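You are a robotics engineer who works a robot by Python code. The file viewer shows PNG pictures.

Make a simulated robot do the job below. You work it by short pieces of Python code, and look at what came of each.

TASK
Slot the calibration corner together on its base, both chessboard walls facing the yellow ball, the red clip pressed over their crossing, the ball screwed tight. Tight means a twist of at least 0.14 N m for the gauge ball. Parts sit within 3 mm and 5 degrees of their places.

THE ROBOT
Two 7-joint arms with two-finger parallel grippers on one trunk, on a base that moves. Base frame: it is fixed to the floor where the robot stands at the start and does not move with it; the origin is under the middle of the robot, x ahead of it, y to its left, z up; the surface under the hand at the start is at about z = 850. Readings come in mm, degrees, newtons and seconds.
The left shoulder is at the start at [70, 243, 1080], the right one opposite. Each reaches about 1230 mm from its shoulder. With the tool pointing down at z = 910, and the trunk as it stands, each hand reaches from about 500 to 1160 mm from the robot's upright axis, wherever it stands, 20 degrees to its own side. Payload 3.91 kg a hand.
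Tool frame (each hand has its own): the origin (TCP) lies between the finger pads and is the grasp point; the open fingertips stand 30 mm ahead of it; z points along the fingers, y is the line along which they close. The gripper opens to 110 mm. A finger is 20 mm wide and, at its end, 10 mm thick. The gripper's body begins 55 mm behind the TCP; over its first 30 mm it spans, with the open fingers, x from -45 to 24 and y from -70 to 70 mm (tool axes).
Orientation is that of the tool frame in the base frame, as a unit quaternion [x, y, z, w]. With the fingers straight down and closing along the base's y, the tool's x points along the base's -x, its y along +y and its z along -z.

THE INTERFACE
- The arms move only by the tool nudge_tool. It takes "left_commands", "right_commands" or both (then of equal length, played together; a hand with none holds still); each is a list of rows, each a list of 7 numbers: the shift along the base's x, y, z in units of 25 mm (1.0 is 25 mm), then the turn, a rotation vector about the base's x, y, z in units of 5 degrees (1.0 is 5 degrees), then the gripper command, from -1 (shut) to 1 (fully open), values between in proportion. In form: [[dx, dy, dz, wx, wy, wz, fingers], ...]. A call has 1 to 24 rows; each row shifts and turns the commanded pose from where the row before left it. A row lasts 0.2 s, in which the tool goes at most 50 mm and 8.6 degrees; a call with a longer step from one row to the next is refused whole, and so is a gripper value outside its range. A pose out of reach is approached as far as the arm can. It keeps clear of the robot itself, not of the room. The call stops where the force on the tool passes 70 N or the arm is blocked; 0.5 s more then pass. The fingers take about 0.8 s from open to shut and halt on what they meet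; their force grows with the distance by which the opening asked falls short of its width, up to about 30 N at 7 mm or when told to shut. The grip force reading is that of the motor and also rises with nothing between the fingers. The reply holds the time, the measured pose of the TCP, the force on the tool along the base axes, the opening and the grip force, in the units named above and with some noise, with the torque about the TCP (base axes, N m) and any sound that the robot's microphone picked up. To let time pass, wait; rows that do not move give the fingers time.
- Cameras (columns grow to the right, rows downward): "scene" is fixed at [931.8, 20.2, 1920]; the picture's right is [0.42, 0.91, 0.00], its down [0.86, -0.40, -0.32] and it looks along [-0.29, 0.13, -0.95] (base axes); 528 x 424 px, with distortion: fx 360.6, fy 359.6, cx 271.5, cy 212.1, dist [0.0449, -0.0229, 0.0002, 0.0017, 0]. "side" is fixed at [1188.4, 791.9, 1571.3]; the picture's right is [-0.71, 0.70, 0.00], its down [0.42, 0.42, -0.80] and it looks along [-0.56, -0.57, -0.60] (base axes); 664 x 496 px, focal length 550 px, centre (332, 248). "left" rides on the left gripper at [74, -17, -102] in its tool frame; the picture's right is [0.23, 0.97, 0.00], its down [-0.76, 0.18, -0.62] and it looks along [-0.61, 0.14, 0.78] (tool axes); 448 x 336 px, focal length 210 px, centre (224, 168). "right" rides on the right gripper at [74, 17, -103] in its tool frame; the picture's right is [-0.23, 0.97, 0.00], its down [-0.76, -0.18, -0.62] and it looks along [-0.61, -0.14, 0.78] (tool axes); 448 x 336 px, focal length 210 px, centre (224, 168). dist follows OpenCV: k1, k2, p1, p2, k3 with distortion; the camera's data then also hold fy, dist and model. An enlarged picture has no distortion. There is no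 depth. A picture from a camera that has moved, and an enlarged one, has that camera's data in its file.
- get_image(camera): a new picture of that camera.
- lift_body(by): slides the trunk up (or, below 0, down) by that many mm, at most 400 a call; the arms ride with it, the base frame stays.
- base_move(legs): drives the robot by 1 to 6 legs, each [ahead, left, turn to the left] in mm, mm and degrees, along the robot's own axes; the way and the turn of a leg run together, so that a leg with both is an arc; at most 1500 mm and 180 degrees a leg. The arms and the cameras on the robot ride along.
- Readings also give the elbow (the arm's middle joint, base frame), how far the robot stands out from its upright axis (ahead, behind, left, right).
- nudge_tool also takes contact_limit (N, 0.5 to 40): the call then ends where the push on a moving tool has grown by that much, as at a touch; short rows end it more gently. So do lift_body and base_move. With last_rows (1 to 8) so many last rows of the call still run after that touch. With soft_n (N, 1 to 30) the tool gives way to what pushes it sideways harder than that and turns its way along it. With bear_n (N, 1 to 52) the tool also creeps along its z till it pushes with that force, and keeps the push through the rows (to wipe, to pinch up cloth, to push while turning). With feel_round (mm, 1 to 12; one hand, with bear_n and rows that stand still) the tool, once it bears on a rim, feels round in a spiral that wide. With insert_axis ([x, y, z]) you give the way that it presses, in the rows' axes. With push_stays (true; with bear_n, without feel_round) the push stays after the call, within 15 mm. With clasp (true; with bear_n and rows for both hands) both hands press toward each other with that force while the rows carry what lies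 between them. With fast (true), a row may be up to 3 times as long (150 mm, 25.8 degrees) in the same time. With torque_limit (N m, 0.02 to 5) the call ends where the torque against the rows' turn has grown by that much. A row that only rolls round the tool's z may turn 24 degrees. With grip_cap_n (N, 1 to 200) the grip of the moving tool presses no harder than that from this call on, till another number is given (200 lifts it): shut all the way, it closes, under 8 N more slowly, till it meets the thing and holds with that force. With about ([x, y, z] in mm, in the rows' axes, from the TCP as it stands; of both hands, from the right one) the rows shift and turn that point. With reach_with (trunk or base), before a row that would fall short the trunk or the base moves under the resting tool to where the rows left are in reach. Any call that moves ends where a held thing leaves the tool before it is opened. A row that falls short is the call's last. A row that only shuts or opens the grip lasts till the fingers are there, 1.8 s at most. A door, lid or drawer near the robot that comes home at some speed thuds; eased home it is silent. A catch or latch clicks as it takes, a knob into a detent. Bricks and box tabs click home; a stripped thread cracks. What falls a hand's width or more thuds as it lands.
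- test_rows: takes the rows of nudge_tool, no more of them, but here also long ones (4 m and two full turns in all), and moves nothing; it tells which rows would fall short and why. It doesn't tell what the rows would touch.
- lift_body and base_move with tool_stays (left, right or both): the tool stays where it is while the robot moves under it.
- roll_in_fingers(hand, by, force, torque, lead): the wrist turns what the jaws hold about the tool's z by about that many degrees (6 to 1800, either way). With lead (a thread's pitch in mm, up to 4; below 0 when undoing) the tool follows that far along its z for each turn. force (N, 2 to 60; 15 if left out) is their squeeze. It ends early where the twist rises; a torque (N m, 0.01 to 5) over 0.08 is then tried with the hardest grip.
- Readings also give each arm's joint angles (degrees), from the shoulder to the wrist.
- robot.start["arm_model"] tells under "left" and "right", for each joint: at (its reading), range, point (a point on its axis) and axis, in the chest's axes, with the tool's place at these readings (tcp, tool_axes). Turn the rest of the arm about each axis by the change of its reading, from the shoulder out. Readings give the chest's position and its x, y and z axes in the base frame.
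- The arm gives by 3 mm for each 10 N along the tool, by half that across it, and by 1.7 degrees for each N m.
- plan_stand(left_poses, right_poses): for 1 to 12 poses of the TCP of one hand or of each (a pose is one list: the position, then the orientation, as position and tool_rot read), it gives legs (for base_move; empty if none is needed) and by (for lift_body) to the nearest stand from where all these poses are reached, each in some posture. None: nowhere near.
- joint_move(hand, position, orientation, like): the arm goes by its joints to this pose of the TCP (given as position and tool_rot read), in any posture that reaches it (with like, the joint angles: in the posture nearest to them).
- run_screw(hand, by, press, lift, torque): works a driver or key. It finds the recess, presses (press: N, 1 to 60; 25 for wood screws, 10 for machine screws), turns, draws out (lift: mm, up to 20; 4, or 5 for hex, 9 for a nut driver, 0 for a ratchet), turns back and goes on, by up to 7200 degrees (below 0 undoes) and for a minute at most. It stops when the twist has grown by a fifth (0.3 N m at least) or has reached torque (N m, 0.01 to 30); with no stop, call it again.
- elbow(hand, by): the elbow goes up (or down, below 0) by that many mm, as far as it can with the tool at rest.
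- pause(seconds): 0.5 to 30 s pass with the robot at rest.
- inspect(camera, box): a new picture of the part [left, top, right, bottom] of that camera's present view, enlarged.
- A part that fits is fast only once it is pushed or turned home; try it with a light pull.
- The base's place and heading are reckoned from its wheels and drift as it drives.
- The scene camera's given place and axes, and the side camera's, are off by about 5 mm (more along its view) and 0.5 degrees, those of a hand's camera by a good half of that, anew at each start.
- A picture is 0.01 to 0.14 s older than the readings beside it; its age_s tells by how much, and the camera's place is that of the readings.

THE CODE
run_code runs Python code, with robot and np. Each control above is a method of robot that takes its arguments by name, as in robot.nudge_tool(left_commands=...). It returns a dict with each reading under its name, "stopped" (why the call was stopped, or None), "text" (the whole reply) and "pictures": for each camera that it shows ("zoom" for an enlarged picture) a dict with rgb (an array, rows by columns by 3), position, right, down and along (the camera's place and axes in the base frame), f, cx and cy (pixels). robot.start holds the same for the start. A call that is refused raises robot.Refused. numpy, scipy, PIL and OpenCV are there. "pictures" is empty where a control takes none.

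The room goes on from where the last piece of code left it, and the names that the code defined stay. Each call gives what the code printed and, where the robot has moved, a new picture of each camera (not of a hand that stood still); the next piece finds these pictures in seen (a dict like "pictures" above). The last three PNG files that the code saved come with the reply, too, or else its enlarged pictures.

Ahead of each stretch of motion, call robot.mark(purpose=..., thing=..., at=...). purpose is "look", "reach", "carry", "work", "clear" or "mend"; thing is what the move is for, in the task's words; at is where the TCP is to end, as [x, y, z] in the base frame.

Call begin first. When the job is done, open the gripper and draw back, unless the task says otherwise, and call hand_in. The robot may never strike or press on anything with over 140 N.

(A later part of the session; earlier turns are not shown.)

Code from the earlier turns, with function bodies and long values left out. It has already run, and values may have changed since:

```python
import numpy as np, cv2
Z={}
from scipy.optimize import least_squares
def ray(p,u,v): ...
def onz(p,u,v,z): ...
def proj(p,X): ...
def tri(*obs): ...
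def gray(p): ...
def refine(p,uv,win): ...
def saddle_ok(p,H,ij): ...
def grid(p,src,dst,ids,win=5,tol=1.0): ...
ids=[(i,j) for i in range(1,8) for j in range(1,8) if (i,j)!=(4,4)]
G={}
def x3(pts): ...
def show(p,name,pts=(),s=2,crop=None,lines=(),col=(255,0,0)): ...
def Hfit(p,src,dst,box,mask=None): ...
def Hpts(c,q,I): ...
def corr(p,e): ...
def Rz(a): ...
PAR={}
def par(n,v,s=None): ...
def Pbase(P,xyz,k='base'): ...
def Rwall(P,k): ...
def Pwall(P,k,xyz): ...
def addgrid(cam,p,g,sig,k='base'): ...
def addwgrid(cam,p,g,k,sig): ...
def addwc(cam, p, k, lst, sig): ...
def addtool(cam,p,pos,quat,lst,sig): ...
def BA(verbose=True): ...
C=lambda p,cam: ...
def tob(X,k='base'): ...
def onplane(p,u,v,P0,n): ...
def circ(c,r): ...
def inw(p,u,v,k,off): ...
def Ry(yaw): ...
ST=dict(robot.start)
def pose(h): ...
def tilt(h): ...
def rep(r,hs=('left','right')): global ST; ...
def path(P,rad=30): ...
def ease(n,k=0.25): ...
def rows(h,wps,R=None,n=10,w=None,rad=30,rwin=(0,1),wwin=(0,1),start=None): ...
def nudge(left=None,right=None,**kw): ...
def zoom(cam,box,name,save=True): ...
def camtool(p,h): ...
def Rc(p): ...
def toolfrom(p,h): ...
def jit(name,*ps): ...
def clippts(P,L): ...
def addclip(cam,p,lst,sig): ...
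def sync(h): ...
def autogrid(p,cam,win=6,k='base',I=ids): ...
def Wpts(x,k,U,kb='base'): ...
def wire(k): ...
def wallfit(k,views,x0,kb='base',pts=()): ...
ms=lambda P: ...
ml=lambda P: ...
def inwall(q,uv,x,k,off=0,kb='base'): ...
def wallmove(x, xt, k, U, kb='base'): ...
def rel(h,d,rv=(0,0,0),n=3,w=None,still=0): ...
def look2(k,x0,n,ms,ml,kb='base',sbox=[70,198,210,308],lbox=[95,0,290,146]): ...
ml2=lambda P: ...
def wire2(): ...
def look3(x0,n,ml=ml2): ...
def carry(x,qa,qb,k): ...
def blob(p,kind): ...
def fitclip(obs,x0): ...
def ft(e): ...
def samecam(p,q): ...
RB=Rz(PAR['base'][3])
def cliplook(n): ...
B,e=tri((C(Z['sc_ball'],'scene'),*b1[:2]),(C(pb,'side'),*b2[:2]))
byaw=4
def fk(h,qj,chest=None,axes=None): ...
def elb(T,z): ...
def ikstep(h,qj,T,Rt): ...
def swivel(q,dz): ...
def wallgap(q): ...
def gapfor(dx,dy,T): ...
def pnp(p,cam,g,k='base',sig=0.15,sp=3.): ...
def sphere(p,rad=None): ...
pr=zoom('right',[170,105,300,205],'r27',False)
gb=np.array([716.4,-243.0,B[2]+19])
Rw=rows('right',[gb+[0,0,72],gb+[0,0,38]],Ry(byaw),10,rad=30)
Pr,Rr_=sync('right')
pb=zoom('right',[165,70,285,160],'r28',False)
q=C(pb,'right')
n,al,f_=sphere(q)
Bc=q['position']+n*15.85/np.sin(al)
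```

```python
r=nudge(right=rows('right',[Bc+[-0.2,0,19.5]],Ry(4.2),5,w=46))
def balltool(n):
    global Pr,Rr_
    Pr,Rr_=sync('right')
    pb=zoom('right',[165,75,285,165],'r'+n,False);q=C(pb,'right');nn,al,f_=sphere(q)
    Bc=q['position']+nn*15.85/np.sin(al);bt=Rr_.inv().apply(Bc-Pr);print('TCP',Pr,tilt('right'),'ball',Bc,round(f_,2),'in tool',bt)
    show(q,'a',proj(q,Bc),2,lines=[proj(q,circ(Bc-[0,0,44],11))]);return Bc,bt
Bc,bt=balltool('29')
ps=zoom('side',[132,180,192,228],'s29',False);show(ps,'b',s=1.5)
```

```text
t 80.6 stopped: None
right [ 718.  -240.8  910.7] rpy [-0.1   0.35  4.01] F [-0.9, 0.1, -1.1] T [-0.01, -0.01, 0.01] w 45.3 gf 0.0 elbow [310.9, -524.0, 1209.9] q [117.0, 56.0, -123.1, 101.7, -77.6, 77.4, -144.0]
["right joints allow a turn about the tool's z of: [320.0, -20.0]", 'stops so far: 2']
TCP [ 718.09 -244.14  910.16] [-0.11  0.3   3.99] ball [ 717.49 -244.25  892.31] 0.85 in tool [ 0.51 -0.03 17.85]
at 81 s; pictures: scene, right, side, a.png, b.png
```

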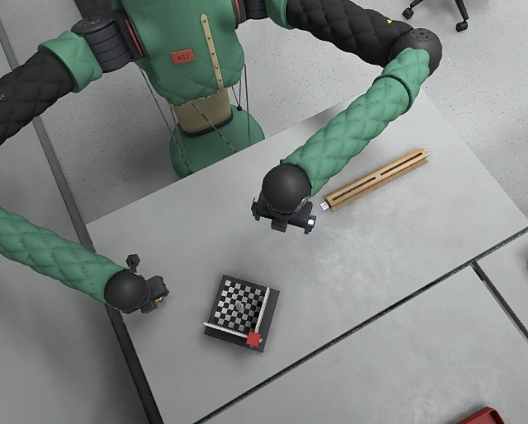

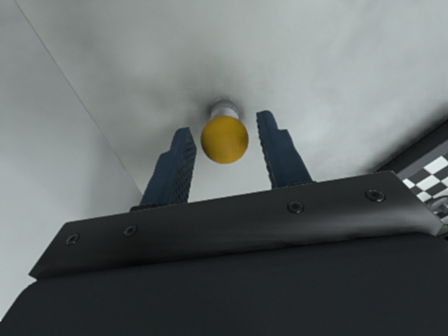

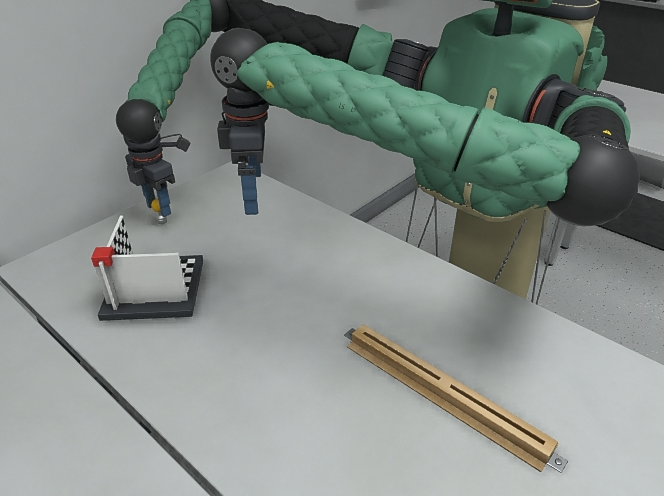

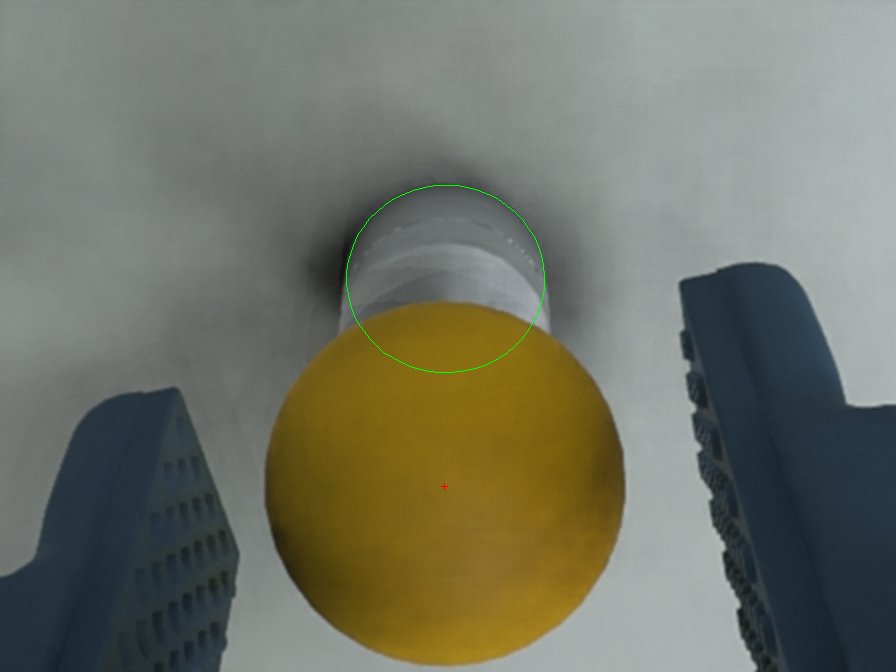

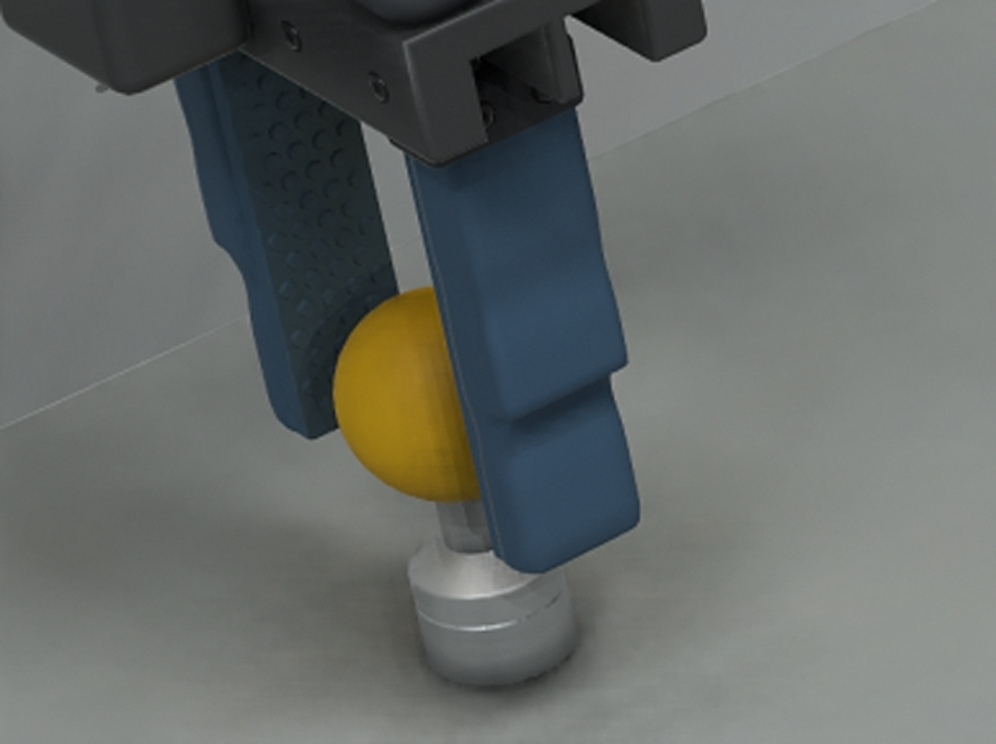

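```python
r=nudge(right=[[0,0,0,0,0,0,-1]])
Bc,bt=balltool('30')
ps=zoom('side',[132,180,192,228],'s30',False);show(ps,'b',s=1.5)
```

```text
t 81.6 stopped: None
right [ 718.  -241.8  911.7] rpy [0.01 0.34 3.9 ] F [0.9, 0.5, 0.6] T [0.01, 0.02, -0.03] w 30.0 gf 29.9 elbow [309.0, -526.8, 1213.4] q [117.0, 56.1, -123.0, 101.8, -77.7, 77.3, -144.0]
["right joints allow a turn about the tool's z of: [320.0, -20.0]", 'stops so far: 2']
TCP [ 717.44 -242.84  911.28] [-0.02  0.1   4.  ] ball [ 716.77 -243.01  893.79] 0.78 in tool [ 0.65 -0.12 17.5 ]
at 82 s; pictures: scene, right, side, a.png, b.png
```

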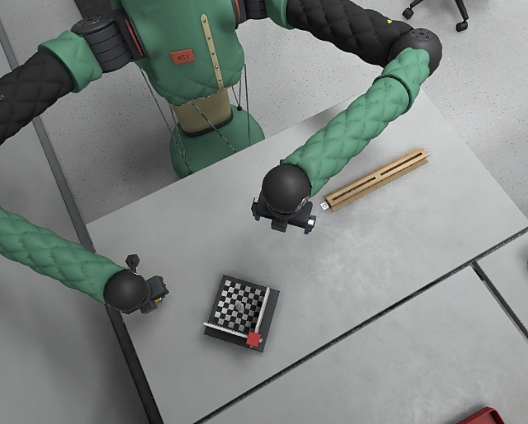

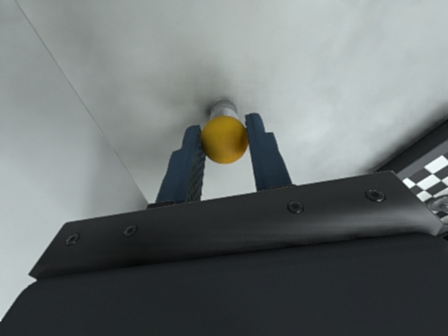

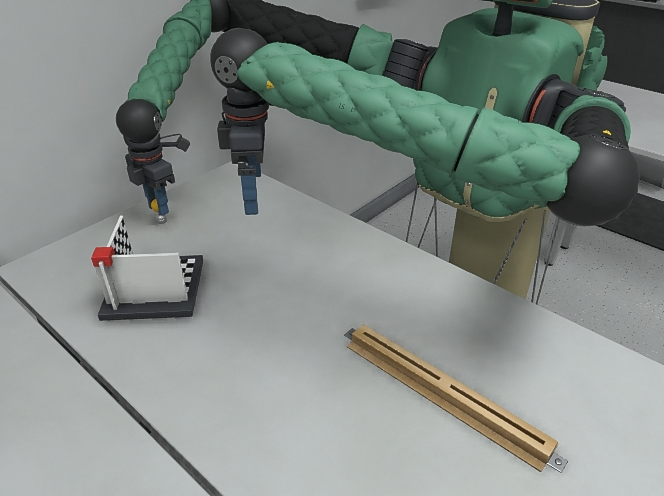

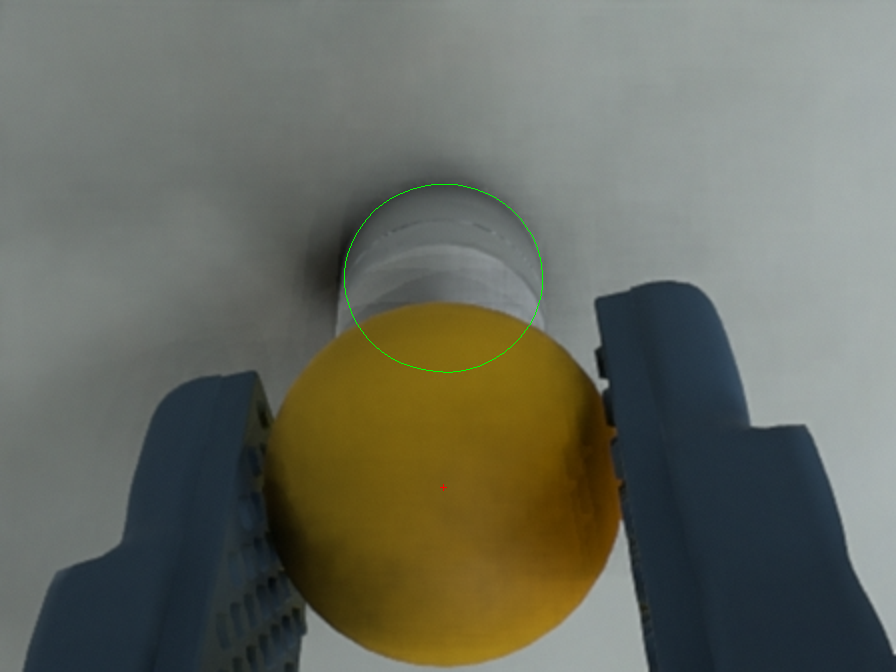

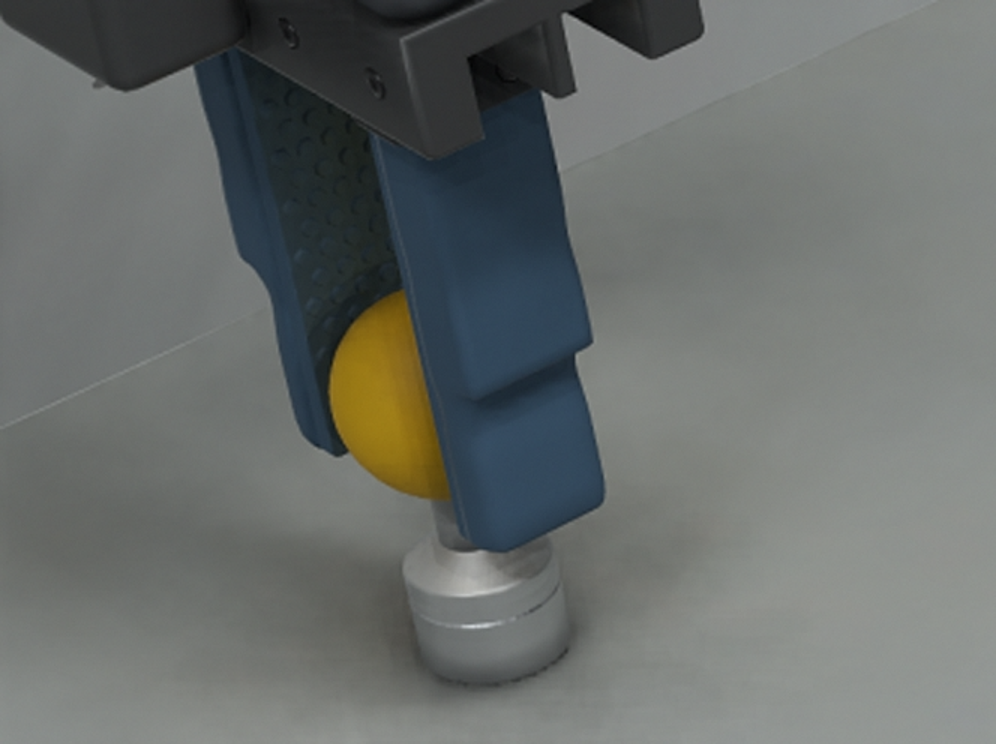

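```python
bt30=bt.copy()
stud=Pbase(PAR,[60,60,12])[0];hs=stud+[0,0,61.5+6]+[-0.3,-0.8,0];print(stud,hs)
robot.mark(purpose='carry',thing='yellow ball onto the stud of the base',at=(hs-[0,0,9]).tolist())
Rw=rows('right',[Pr+[0,0,62],[765,-60,975],hs+[0,0,26],hs],Ry(byaw),15,rad=[30,60,22])
print(robot.test_rows(right_commands=Rw)['text'])
r=nudge(right=Rw)
Bc,bt=balltool('31')
pr=zoom('right',[110,20,370,200],'r31w',False);show(pr,'b',s=3)
pl=zoom('left',[130,115,230,200],'l31',False);show(pl,'c',s=3)
```

```text
[837.12 -39.91 879.53] [836.82 -40.71 947.03]
every row is in reach
t 85.0 stopped: None
right [836.6 -39.6 949.1] rpy [0.01 0.23 3.9 ] F [0.5, 0.0, -0.1] T [-0.01, 0.0, 0.02] w 30.0 gf 29.9 elbow [453.6, -361.6, 1241.9] q [112.0, 32.8, -117.4, 84.5, -70.2, 77.4, -139.0]
["right joints allow a turn about the tool's z of: [320.0, -30.0]", 'stops so far: 2']
TCP [836.22 -39.66 946.86] [-0.01  0.11  4.05] ball [834.51 -39.62 931.67] 0.52 in tool [ 1.67  0.16 15.19]
at 85 s; pictures: scene, right, side, a.png, b.png, c.png
```

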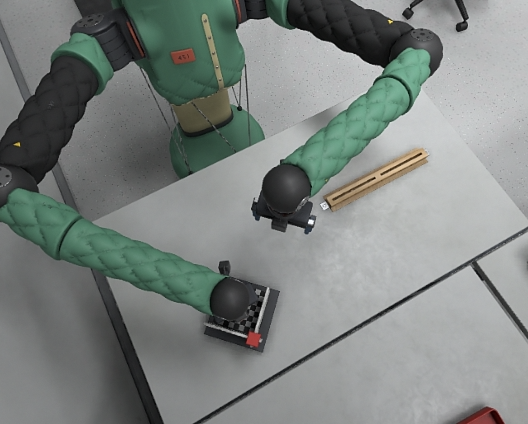

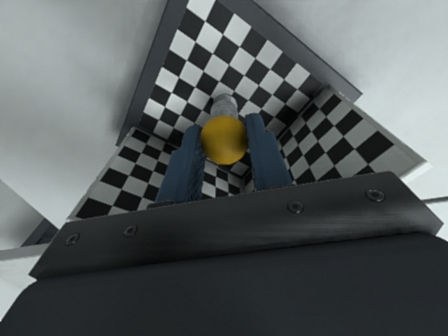

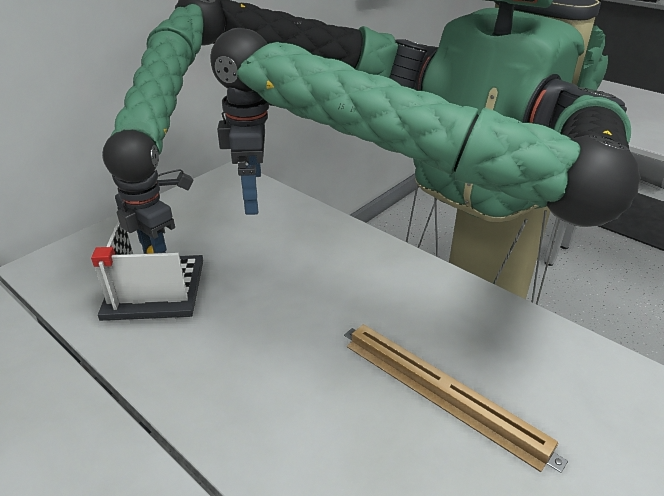

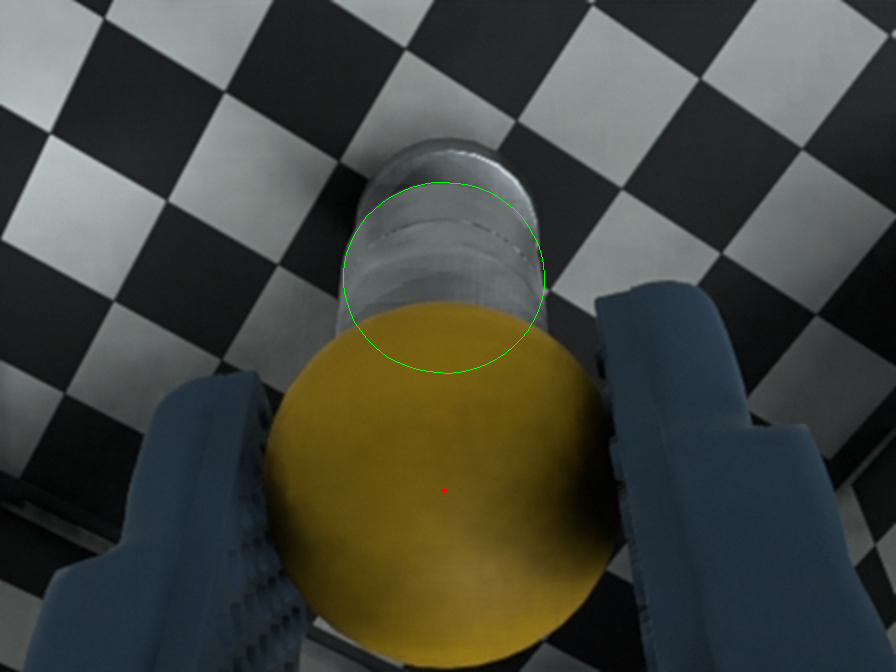

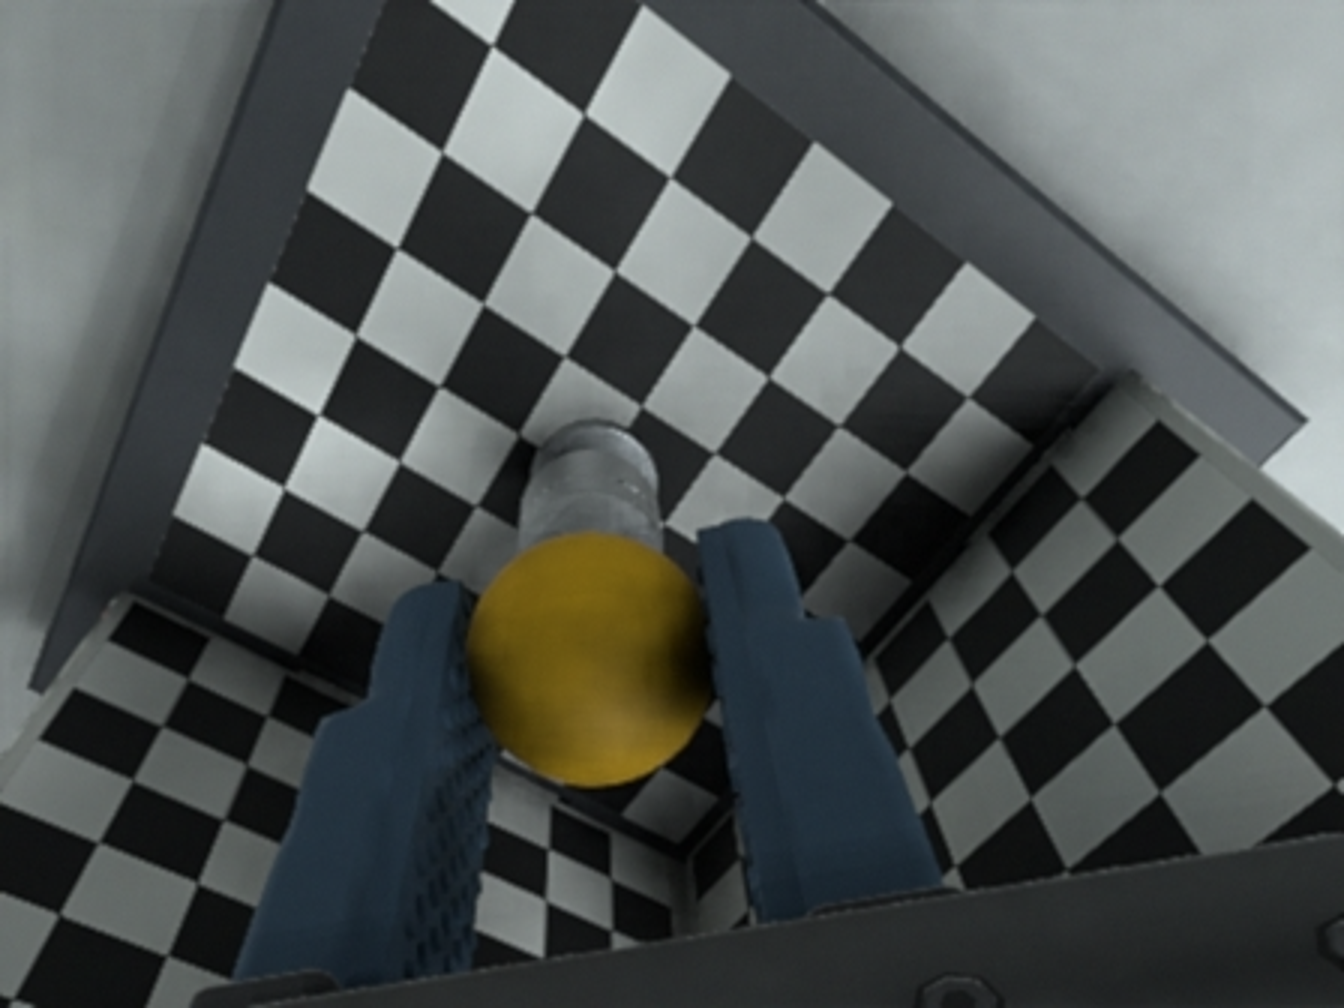

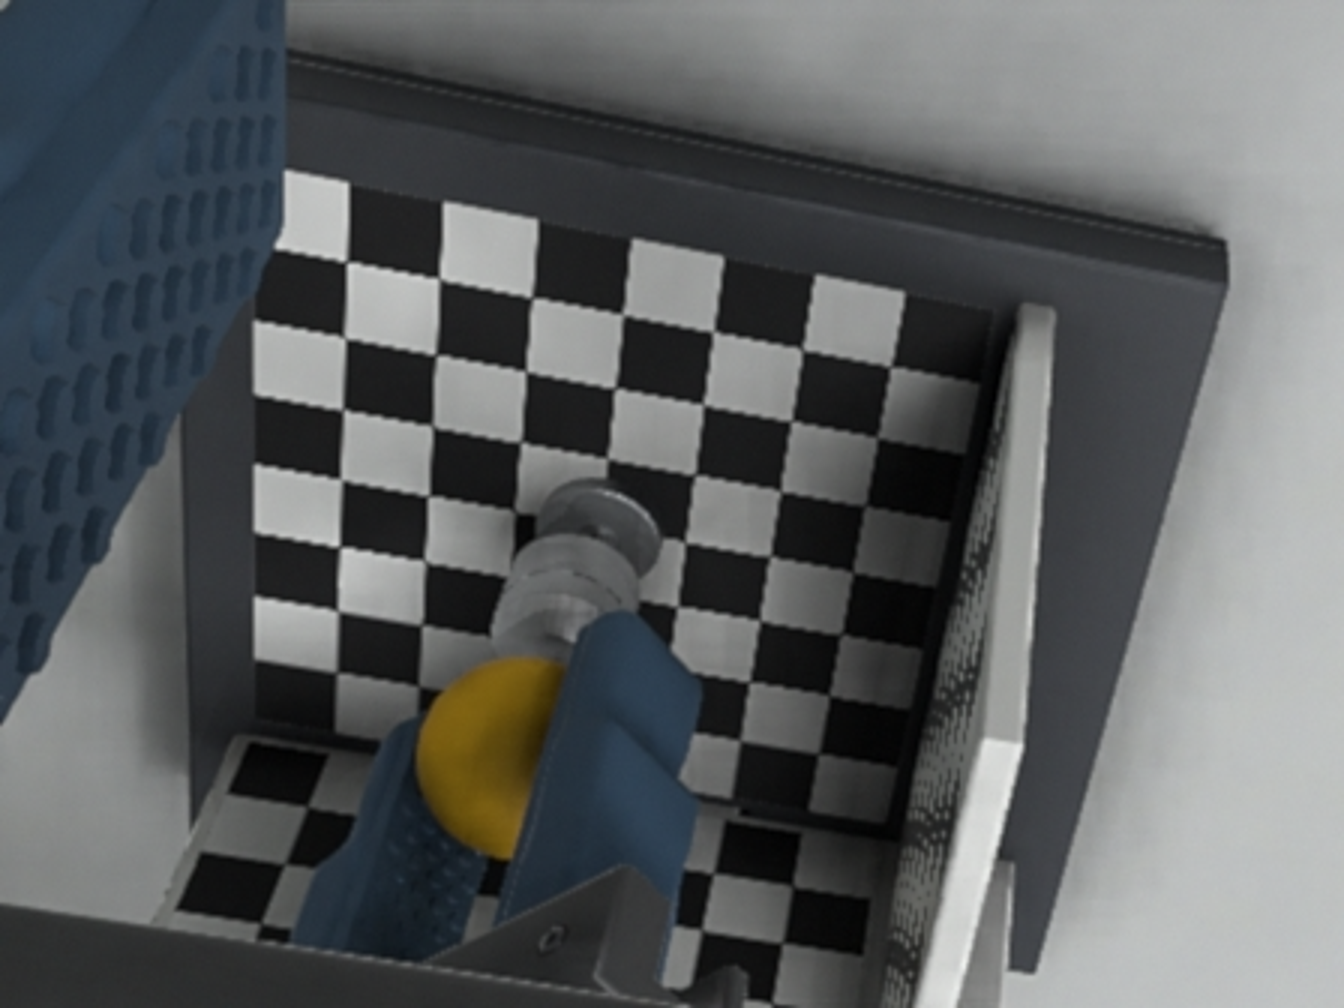

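```python
idsb=[ij for ij in ids if not(ij[0]<=4 and ij[1]<=5)]+[(4,2),(4,1),(3,1)]
def ballboard(n,tool=True,pic=True):
    pr=zoom('right',[130,10,330,160],'r'+n+'w',False);G['r'+n]=autogrid(pr,'right',6,I=[ij for ij in ids if ij[0]+ij[1]>=9]);qr=pnp(pr,'right',G['r'+n])
    pl=zoom('left',[130,115,230,200],'l'+n,False);G['l'+n]=autogrid(pl,'left',6,I=[ij for ij in ids if ij[0]>=5 or ij[1]>=7]);ql=pnp(pl,'left',G['l'+n])
    out=None
    if tool:
        qn=C(pr,'right');P,R=toolfrom(pr,'right');dR=Rc(qr)*Rc(qn).inv()
        T=lambda U:dR.apply(P+R.apply(U)-qn['position'])+qr['position']
        bc=T(bt30);ft_=T(bt30+[0,0,44]);print('by right cam: ball',tob(bc),'foot',tob(ft_),'TCP',tob(T([0,0,0])));out=tob(ft_)[0]
    pb=zoom('right',[165,75,285,165],'r'+n+'b',False);qb=samecam(pb,qr);n1,a1,f1_=sphere(qb);n2,a2,f2_=sphere(ql)
    uv1=proj(qb,qb['position']+n1*100)[0];uv2=proj(ql,ql['position']+n2*100)[0]
    X,e=tri((qb,*uv1),(ql,*uv2));print('triangulated ball',tob(X),e,'dia',2*np.sin(a1)*np.linalg.norm(X-qb['position']),2*np.sin(a2)*np.linalg.norm(X-ql['position']))
    if pic:
        F=ft_ if tool else X-[0,0,44];col=Pbase(PAR,[60,60,3.7])[0]
        show(ql,'b',proj(ql,X),3,(100,100,340,300),lines=[proj(ql,circ(F,11)),proj(ql,circ(col,11))])
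        show(qb,'a',proj(qb,X),2,lines=[proj(qb,circ(F,11)),proj(qb,circ(col,11))])
    return out,tob(X)[0]
fb,bb=ballboard('31')
```

```text
grid n 20 of 20 rms 0.063
pnp right shift [ 0.91 -0.45  0.23] turn [0.02 0.11 0.02] rms 0.065
grid n 22 of 22 rms 0.114
pnp left shift [-0.39  1.75  0.04] turn [-0.1  -0.01 -0.06] rms 0.117
by right cam: ball [[60.48 60.82 61.91]] foot [[60.61 60.93 17.91]] TCP [[60.05 60.23 79.41]]
triangulated ball [[60.84 61.05 62.79]] [0.2, 0.2] dia 32.06013593573594 31.191514963395335
at 85 s; pictures: b.png, a.png
```

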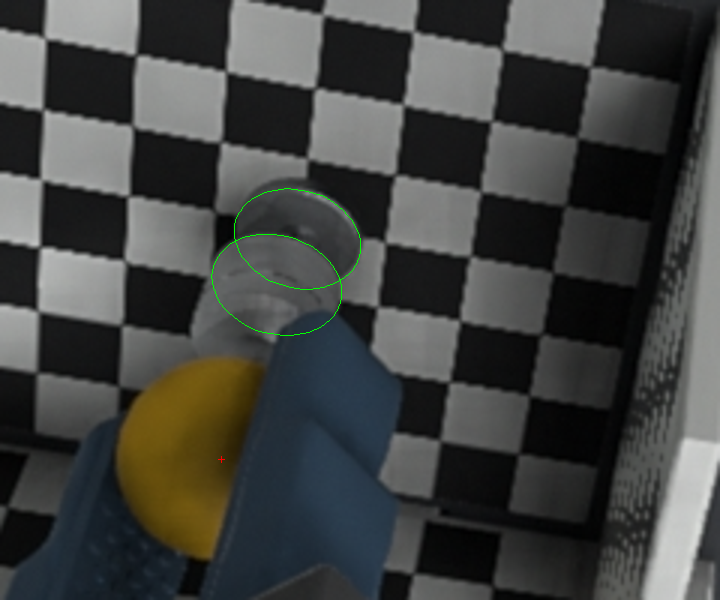

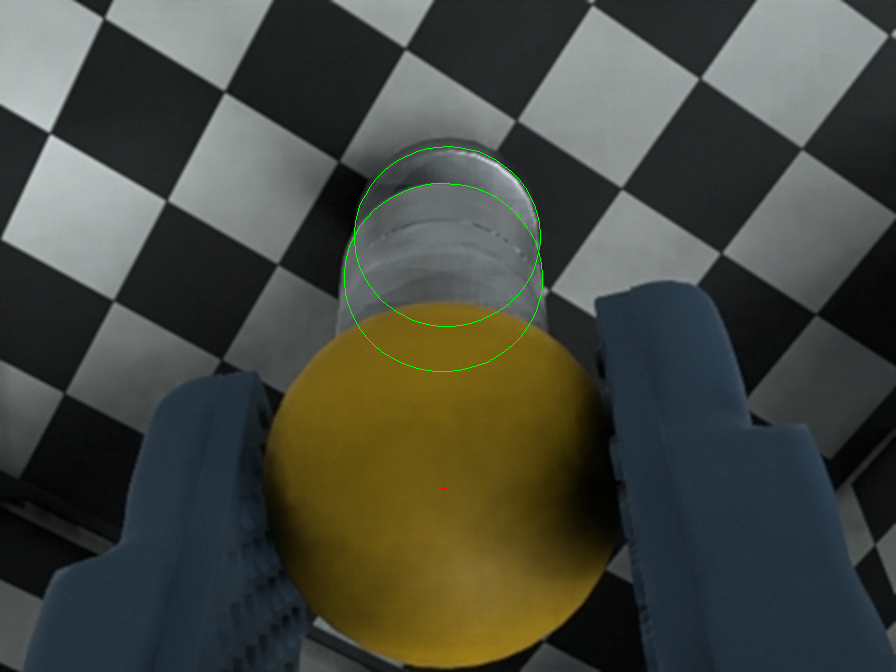

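```python
robot.mark(purpose='work',thing='set the yellow ball on the stud',at=(hs-[0,0,10]).tolist())
d=RB@np.array([-0.7,-1.0,-2.5])
Rw=rel('right',d,(0,0,0),2)+[[0,0,-1.2/25,0,0,0,-1]]*11
r=nudge(right=Rw,contact_limit=3)
fb,bb=ballboard('32')
```

```text
t 87.0 stopped: stopped in row 7 (right hand): the force on the tool changed by as much as was asked; the commanded pose now lies on the row's line, as far along as the tool got
right [837.8 -40.1 943. ] rpy [0.01 0.23 3.9 ] F [0.3, -0.3, -0.7] T [0.02, -0.04, 0.0] w 30.0 gf 30.0 elbow [454.0, -361.6, 1240.4] q [111.7, 32.9, -117.4, 84.6, -70.5, 77.1, -138.9]
["right joints allow a turn about the tool's z of: [320.0, -30.0]", 'stops so far: 2', "stopped in row 7 (right hand): the force on the tool changed by as much as was asked; the commanded pose now lies on the row's line, as far along as the tool got"]
grid n 19 of 19 rms 0.033
pnp right shift [0.9 0.9 0.3] turn [-0.02  0.01  0.03] rms 0.033
grid n 22 of 22 rms 0.122
pnp left shift [-0.53  1.66  0.05] turn [-0.06 -0.04 -0.05] rms 0.126
by right cam: ball [[60.39 61.18 56.43]] foot [[60.47 61.22 12.43]] TCP [[59.99 60.62 73.92]]
triangulated ball [[60.86 61.42 57.28]] [0.0, 0.0] dia 31.591775500525948 31.194024877217455
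at 87 s; pictures: scene, right, side, b.png, a.png
```

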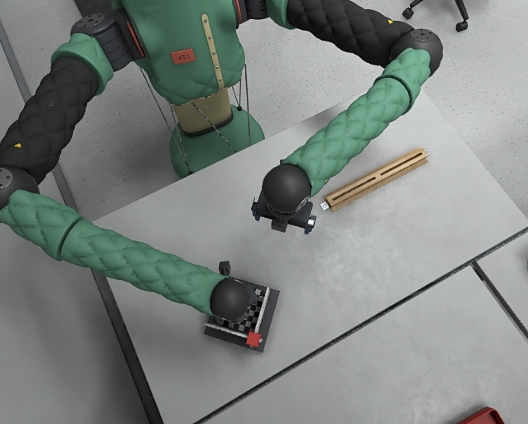

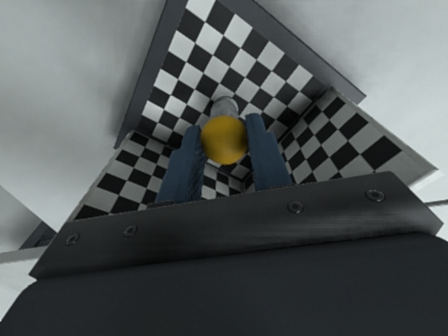

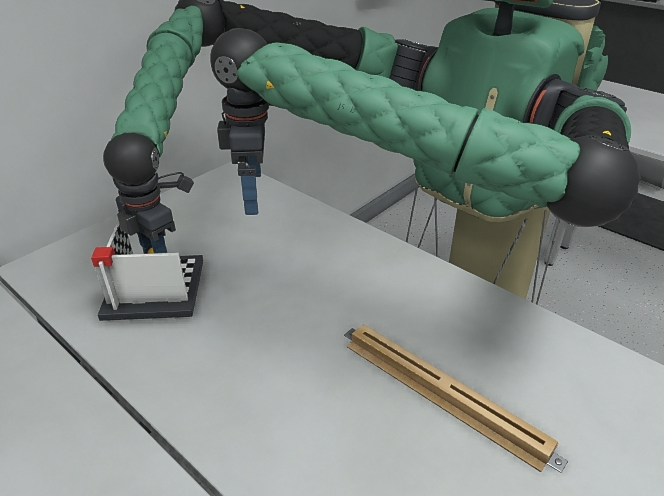

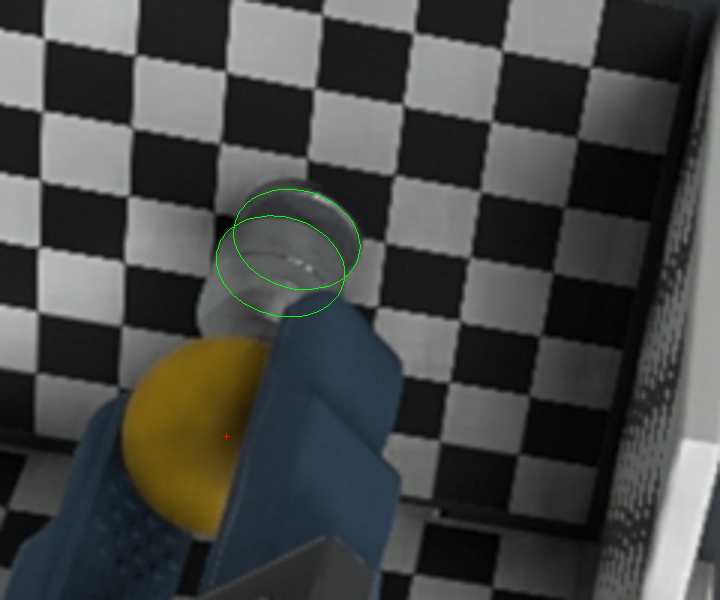

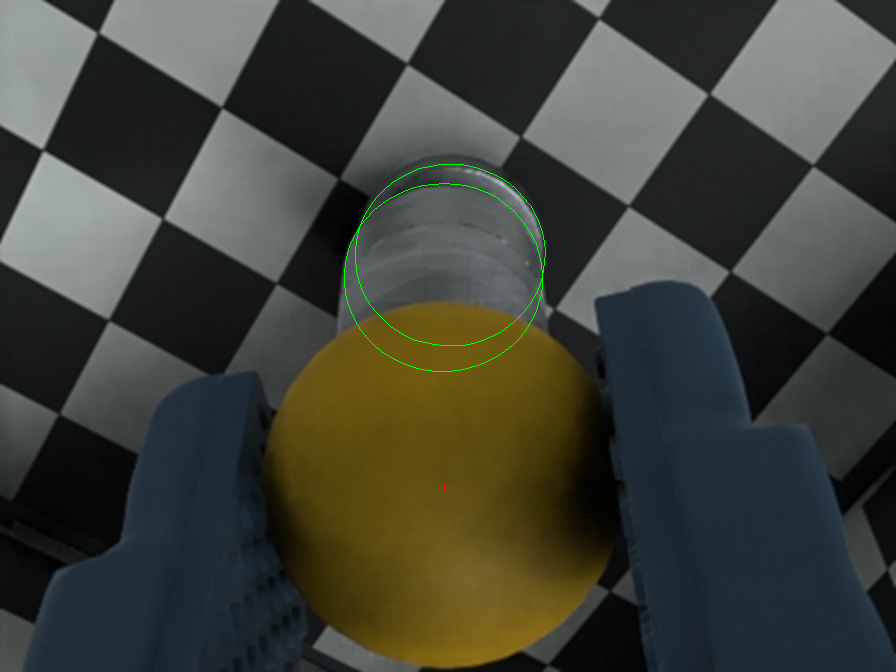

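```python
d=RB@np.array([-0.6,-1.3,0.2])
r=nudge(right=rel('right',d,(0,0,0),2))
fb,bb=ballboard('33',pic=False)
```

```text
t 87.9 stopped: None
right [838.3 -37.9 942.5] rpy [0.01 0.34 3.9 ] F [0.0, -1.3, 0.4] T [-0.02, -0.01, 0.02] w 30.0 gf 30.1 elbow [456.4, -358.6, 1240.9] q [111.6, 32.7, -117.3, 84.3, -70.4, 77.2, -138.9]
["right joints allow a turn about the tool's z of: [320.0, -30.0]", 'stops so far: 2']
grid n 19 of 19 rms 0.062
pnp right shift [ 0.64  0.04 -0.8 ] turn [0.04 0.1  0.  ] rms 0.065
grid n 22 of 22 rms 0.113
pnp left shift [-0.36  1.61  0.08] turn [-0.06 -0.02 -0.05] rms 0.118
by right cam: ball [[60.24 59.12 56.01]] foot [[60.4  59.27 12.01]] TCP [[59.8  58.51 73.5 ]]
triangulated ball [[60.68 59.33 56.71]] [0.1, 0.1] dia 31.64136613792575 31.162251701470204
at 88 s; pictures: scene, side, 229_zoom.png, 230_zoom.png, 231_zoom.png
```

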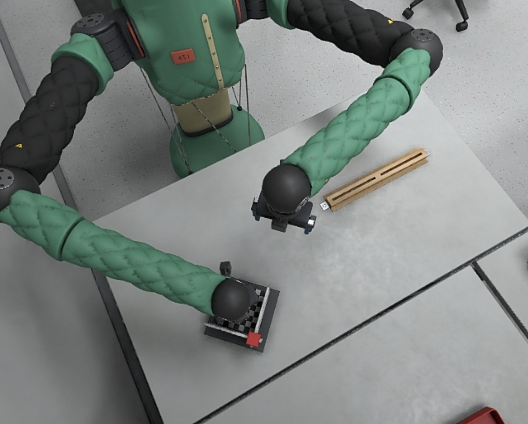

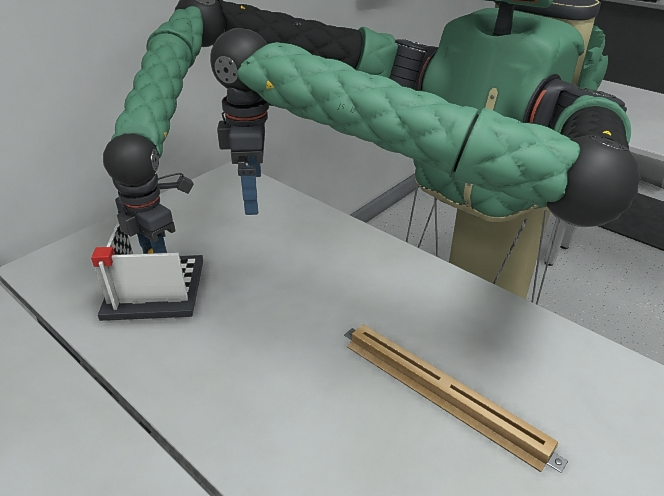

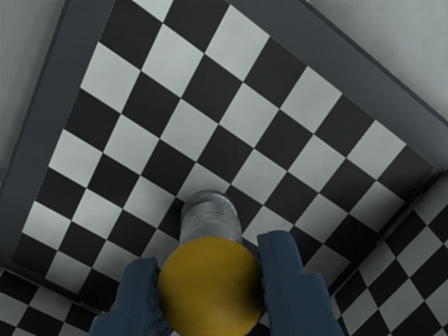

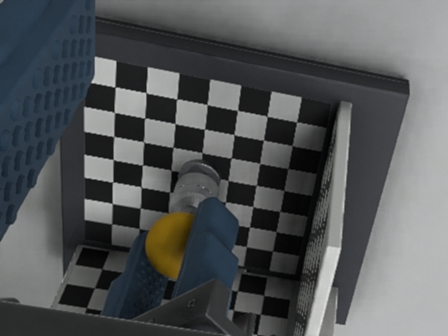

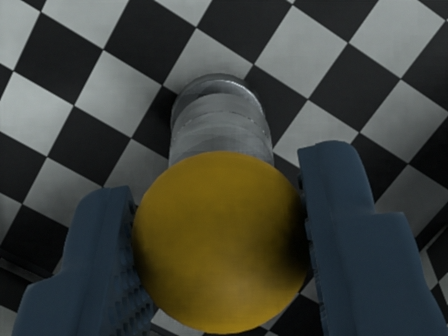

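```python
d=RB@np.array([-0.4,0.5,-0.3])
Rw=rel('right',d,(0,0,0),1)+[[0,0,-1.0/25,0,0,0,-1]]*9
r=nudge(right=Rw,contact_limit=5)
fb,bb=ballboard('34')
```

```text
t 89.8 stopped: stopped in row 7 (right hand): the force on the tool changed by as much as was asked; the commanded pose now lies on the row's line, as far along as the tool got
right [838.8 -38.6 940. ] rpy [0.13 0.34 3.9 ] F [-1.0, 0.7, -0.5] T [0.09, -0.01, 0.02] w 30.0 gf 29.4 elbow [454.9, -356.9, 1239.8] q [111.3, 32.8, -117.2, 84.2, -70.6, 77.1, -139.0]
["right joints allow a turn about the tool's z of: [320.0, -30.0]", 'stops so far: 2', "stopped in row 7 (right hand): the force on the tool changed by as much as was asked; the commanded pose now lies on the row's line, as far along as the tool got"]
grid n 19 of 19 rms 0.072
pnp right shift [ 0.41  0.2  -0.23] turn [0.01 0.05 0.03] rms 0.073
grid n 22 of 22 rms 0.139
pnp left shift [-1.03  1.03  0.28] turn [ 0.01 -0.07  0.01] rms 0.132
by right cam: ball [[59.5  59.63 53.37]] foot [[59.76 59.74  9.37]] TCP [[59.02 59.04 70.86]]
triangulated ball [[60.14 59.99 54.38]] [0.1, 0.1] dia 31.507119172601634 31.187576114950176
at 90 s; pictures: scene, side, b.png, a.png
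```

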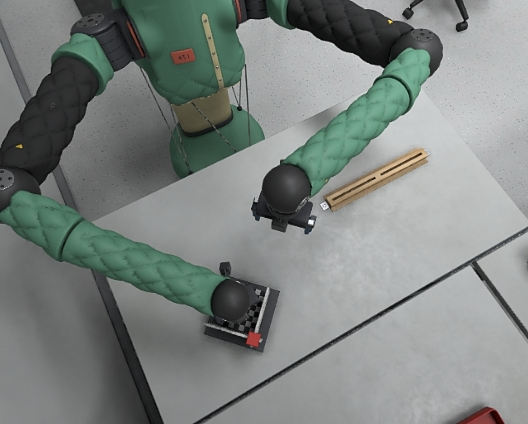

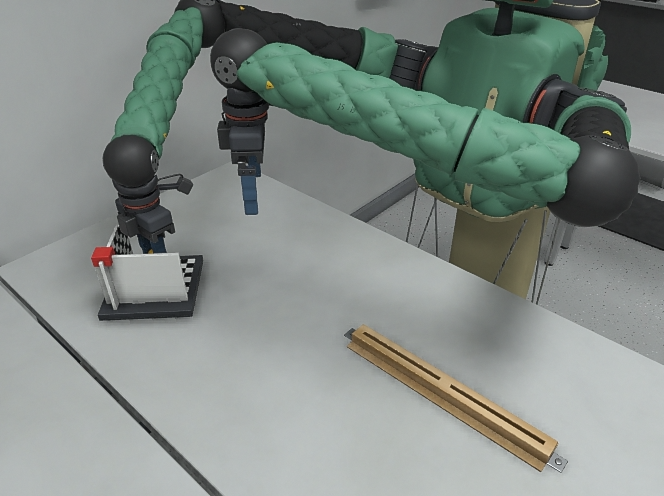

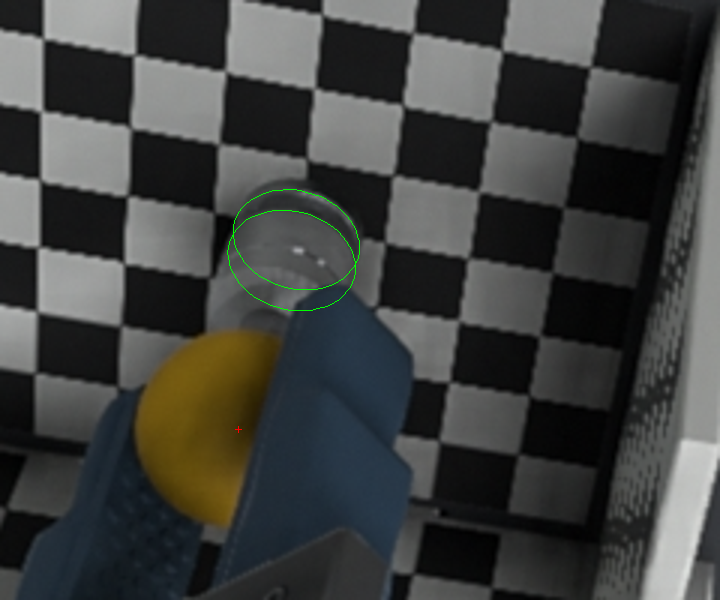

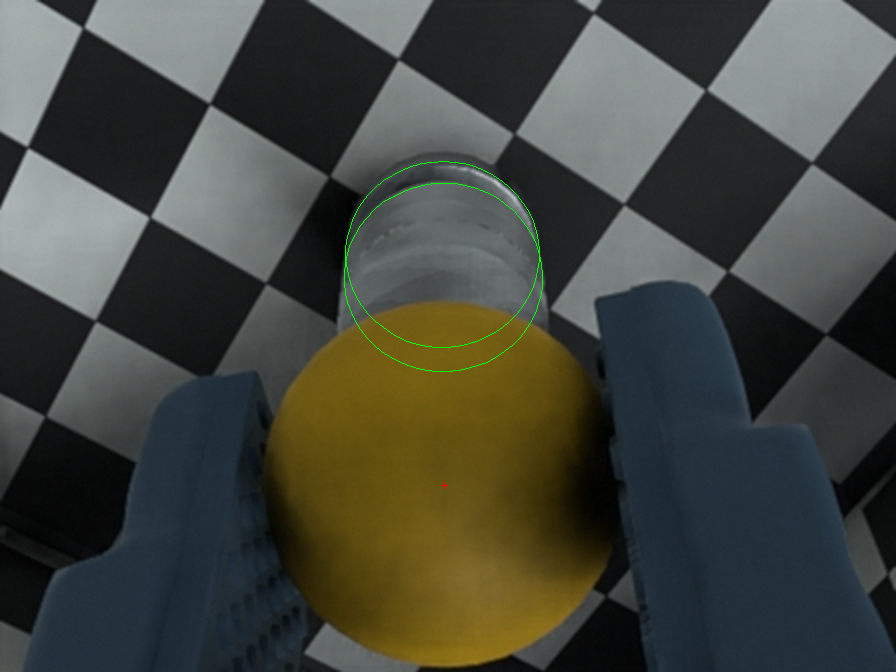

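```python
Pr,Rr_=sync('right')
q=C(Z['r34w'],'right');pf=robot.get_image(camera='right')['pictures']['right'];qf=C(pf,'right')
for uv in[(29,273),(66,222),(393,171),(443,223)]:print('rail corner',Rr_.inv().apply(onplane(qf,*uv,Pr+Rr_.apply([24,0,0]),Rr_.apply([1,0,0]))-Pr))
robot.mark(purpose='work',thing='screw the yellow ball onto the stud',at=(Pr-[0,0,6]).tolist())
zt_=Rr_.apply([0,0,1]);ab=(RB@np.array([0.7,0.7,0])).tolist()
def turnrows(total,n,ax,g=-1): return [[0,0,0]+list(np.array(ax)*a*total/5)+[g] for a in np.diff(ease(n,0.15))]
Rw=[[0,0,0,0,0,0,-1]]*2+turnrows(280,18,zt_)
try:
    r=nudge(right=Rw,bear_n=5,torque_limit=0.12,about=ab)
except robot.Refused as e:
    print('refused',e)
```

```text
rail corner [ 24.   -52.81 -74.73]
rail corner [ 24.   -52.61 -56.86]
rail corner [ 24.    54.11 -57.26]
rail corner [ 24.    53.84 -75.01]
t 94.5 stopped: None
right [836.8 -38.1 938.1] rpy [-0.25  0.07 84.  ] F [-3.8, -1.4, 5.4] T [0.0, -0.05, 0.03] w 30.0 gf 30.1 elbow [439.7, -267.3, 1358.1] q [126.1, 21.1, -145.2, 84.5, -47.2, 60.2, 130.7]
["right joints allow a turn about the tool's z of: [40.0, -310.0]", 'stops so far: 2']
at 94 s; pictures: scene, right, side
```

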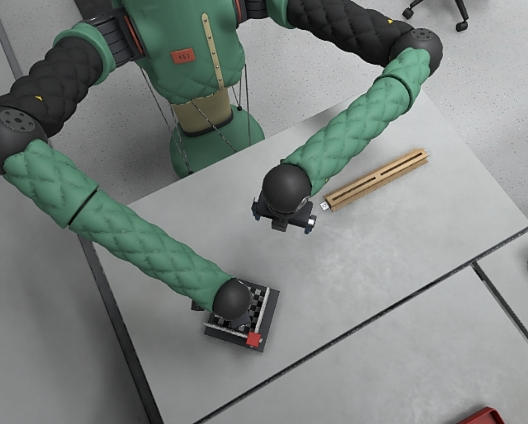

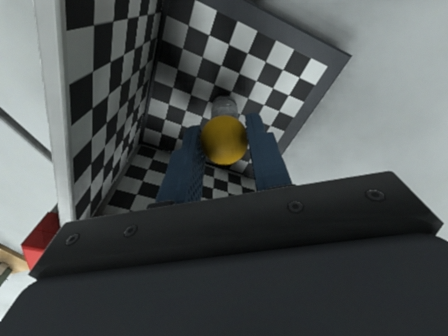

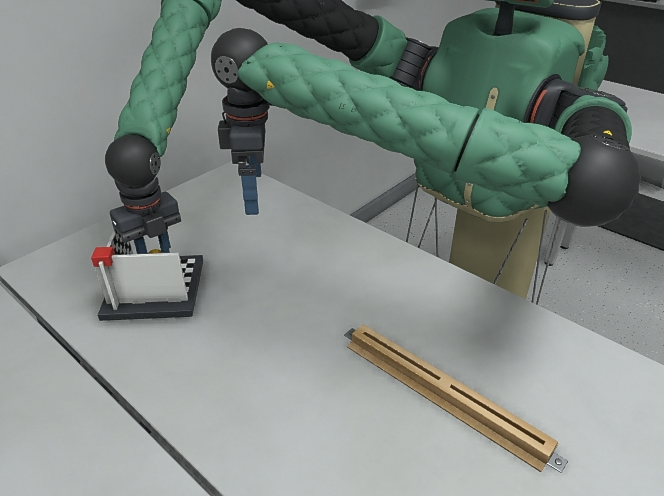

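```python
def occl(p,q,I):
    return I
def ballboard2(n,pic=True):
    pr=zoom('right',[130,0,360,172],'r'+n+'w',False);G['r'+n]=autogrid(pr,'right',6,I=ids);qr=pnp(pr,'right',G['r'+n])
    pl=zoom('left',[130,115,230,200],'l'+n,False);G['l'+n]=autogrid(pl,'left',6,I=[ij for ij in ids if ij[0]>=5 or ij[1]>=7]);ql=pnp(pl,'left',G['l'+n])
    qn=C(pr,'right');P,R=toolfrom(pr,'right');dR=Rc(qr)*Rc(qn).inv()
    T=lambda U:dR.apply(P+R.apply(U)-qn['position'])+qr['position']
    pb=zoom('right',[165,75,285,165],'r'+n+'b',False);qb=samecam(pb,qr);n1,a1,f1_=sphere(qb);n2,a2,f2_=sphere(ql)
    uv1=proj(qb,qb['position']+n1*100)[0];uv2=proj(ql,ql['position']+n2*100)[0]
    X,e=tri((qb,*uv1),(ql,*uv2));print('TCP',tob(T([0,0,0])),'carried ball',tob(T(bt30)),'triangulated ball',tob(X),e,'dia',2*np.sin(a1)*np.linalg.norm(X-qb['position']),2*np.sin(a2)*np.linalg.norm(X-ql['position']))
    if pic:
        col=Pbase(PAR,[60,60,3.7])[0]
        show(ql,'b',proj(ql,X),4,(100,120,300,290))
        show(qb,'a',proj(qb,X),2)
    return tob(T([0,0,0]))[0],tob(X)[0]
tb,bb=ballboard2('35')
```

```text
grid n 22 of 22 rms 0.108
pnp right shift [ 0.75  0.2  -0.15] turn [-0.06  0.05 -0.02] rms 0.11
grid n 21 of 21 rms 0.122
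pnp left shift [ 0.13  2.18 -0.93] turn [-0.08 -0.03 -0.11] rms 0.126
TCP [[60.48 59.14 69.82]] carried ball [[60.   59.55 52.32]] triangulated ball [[59.83 59.44 52.78]] [0.4, 0.4] dia 31.801863244881762 31.237222861656335
at 94 s; pictures: b.png, a.png
```

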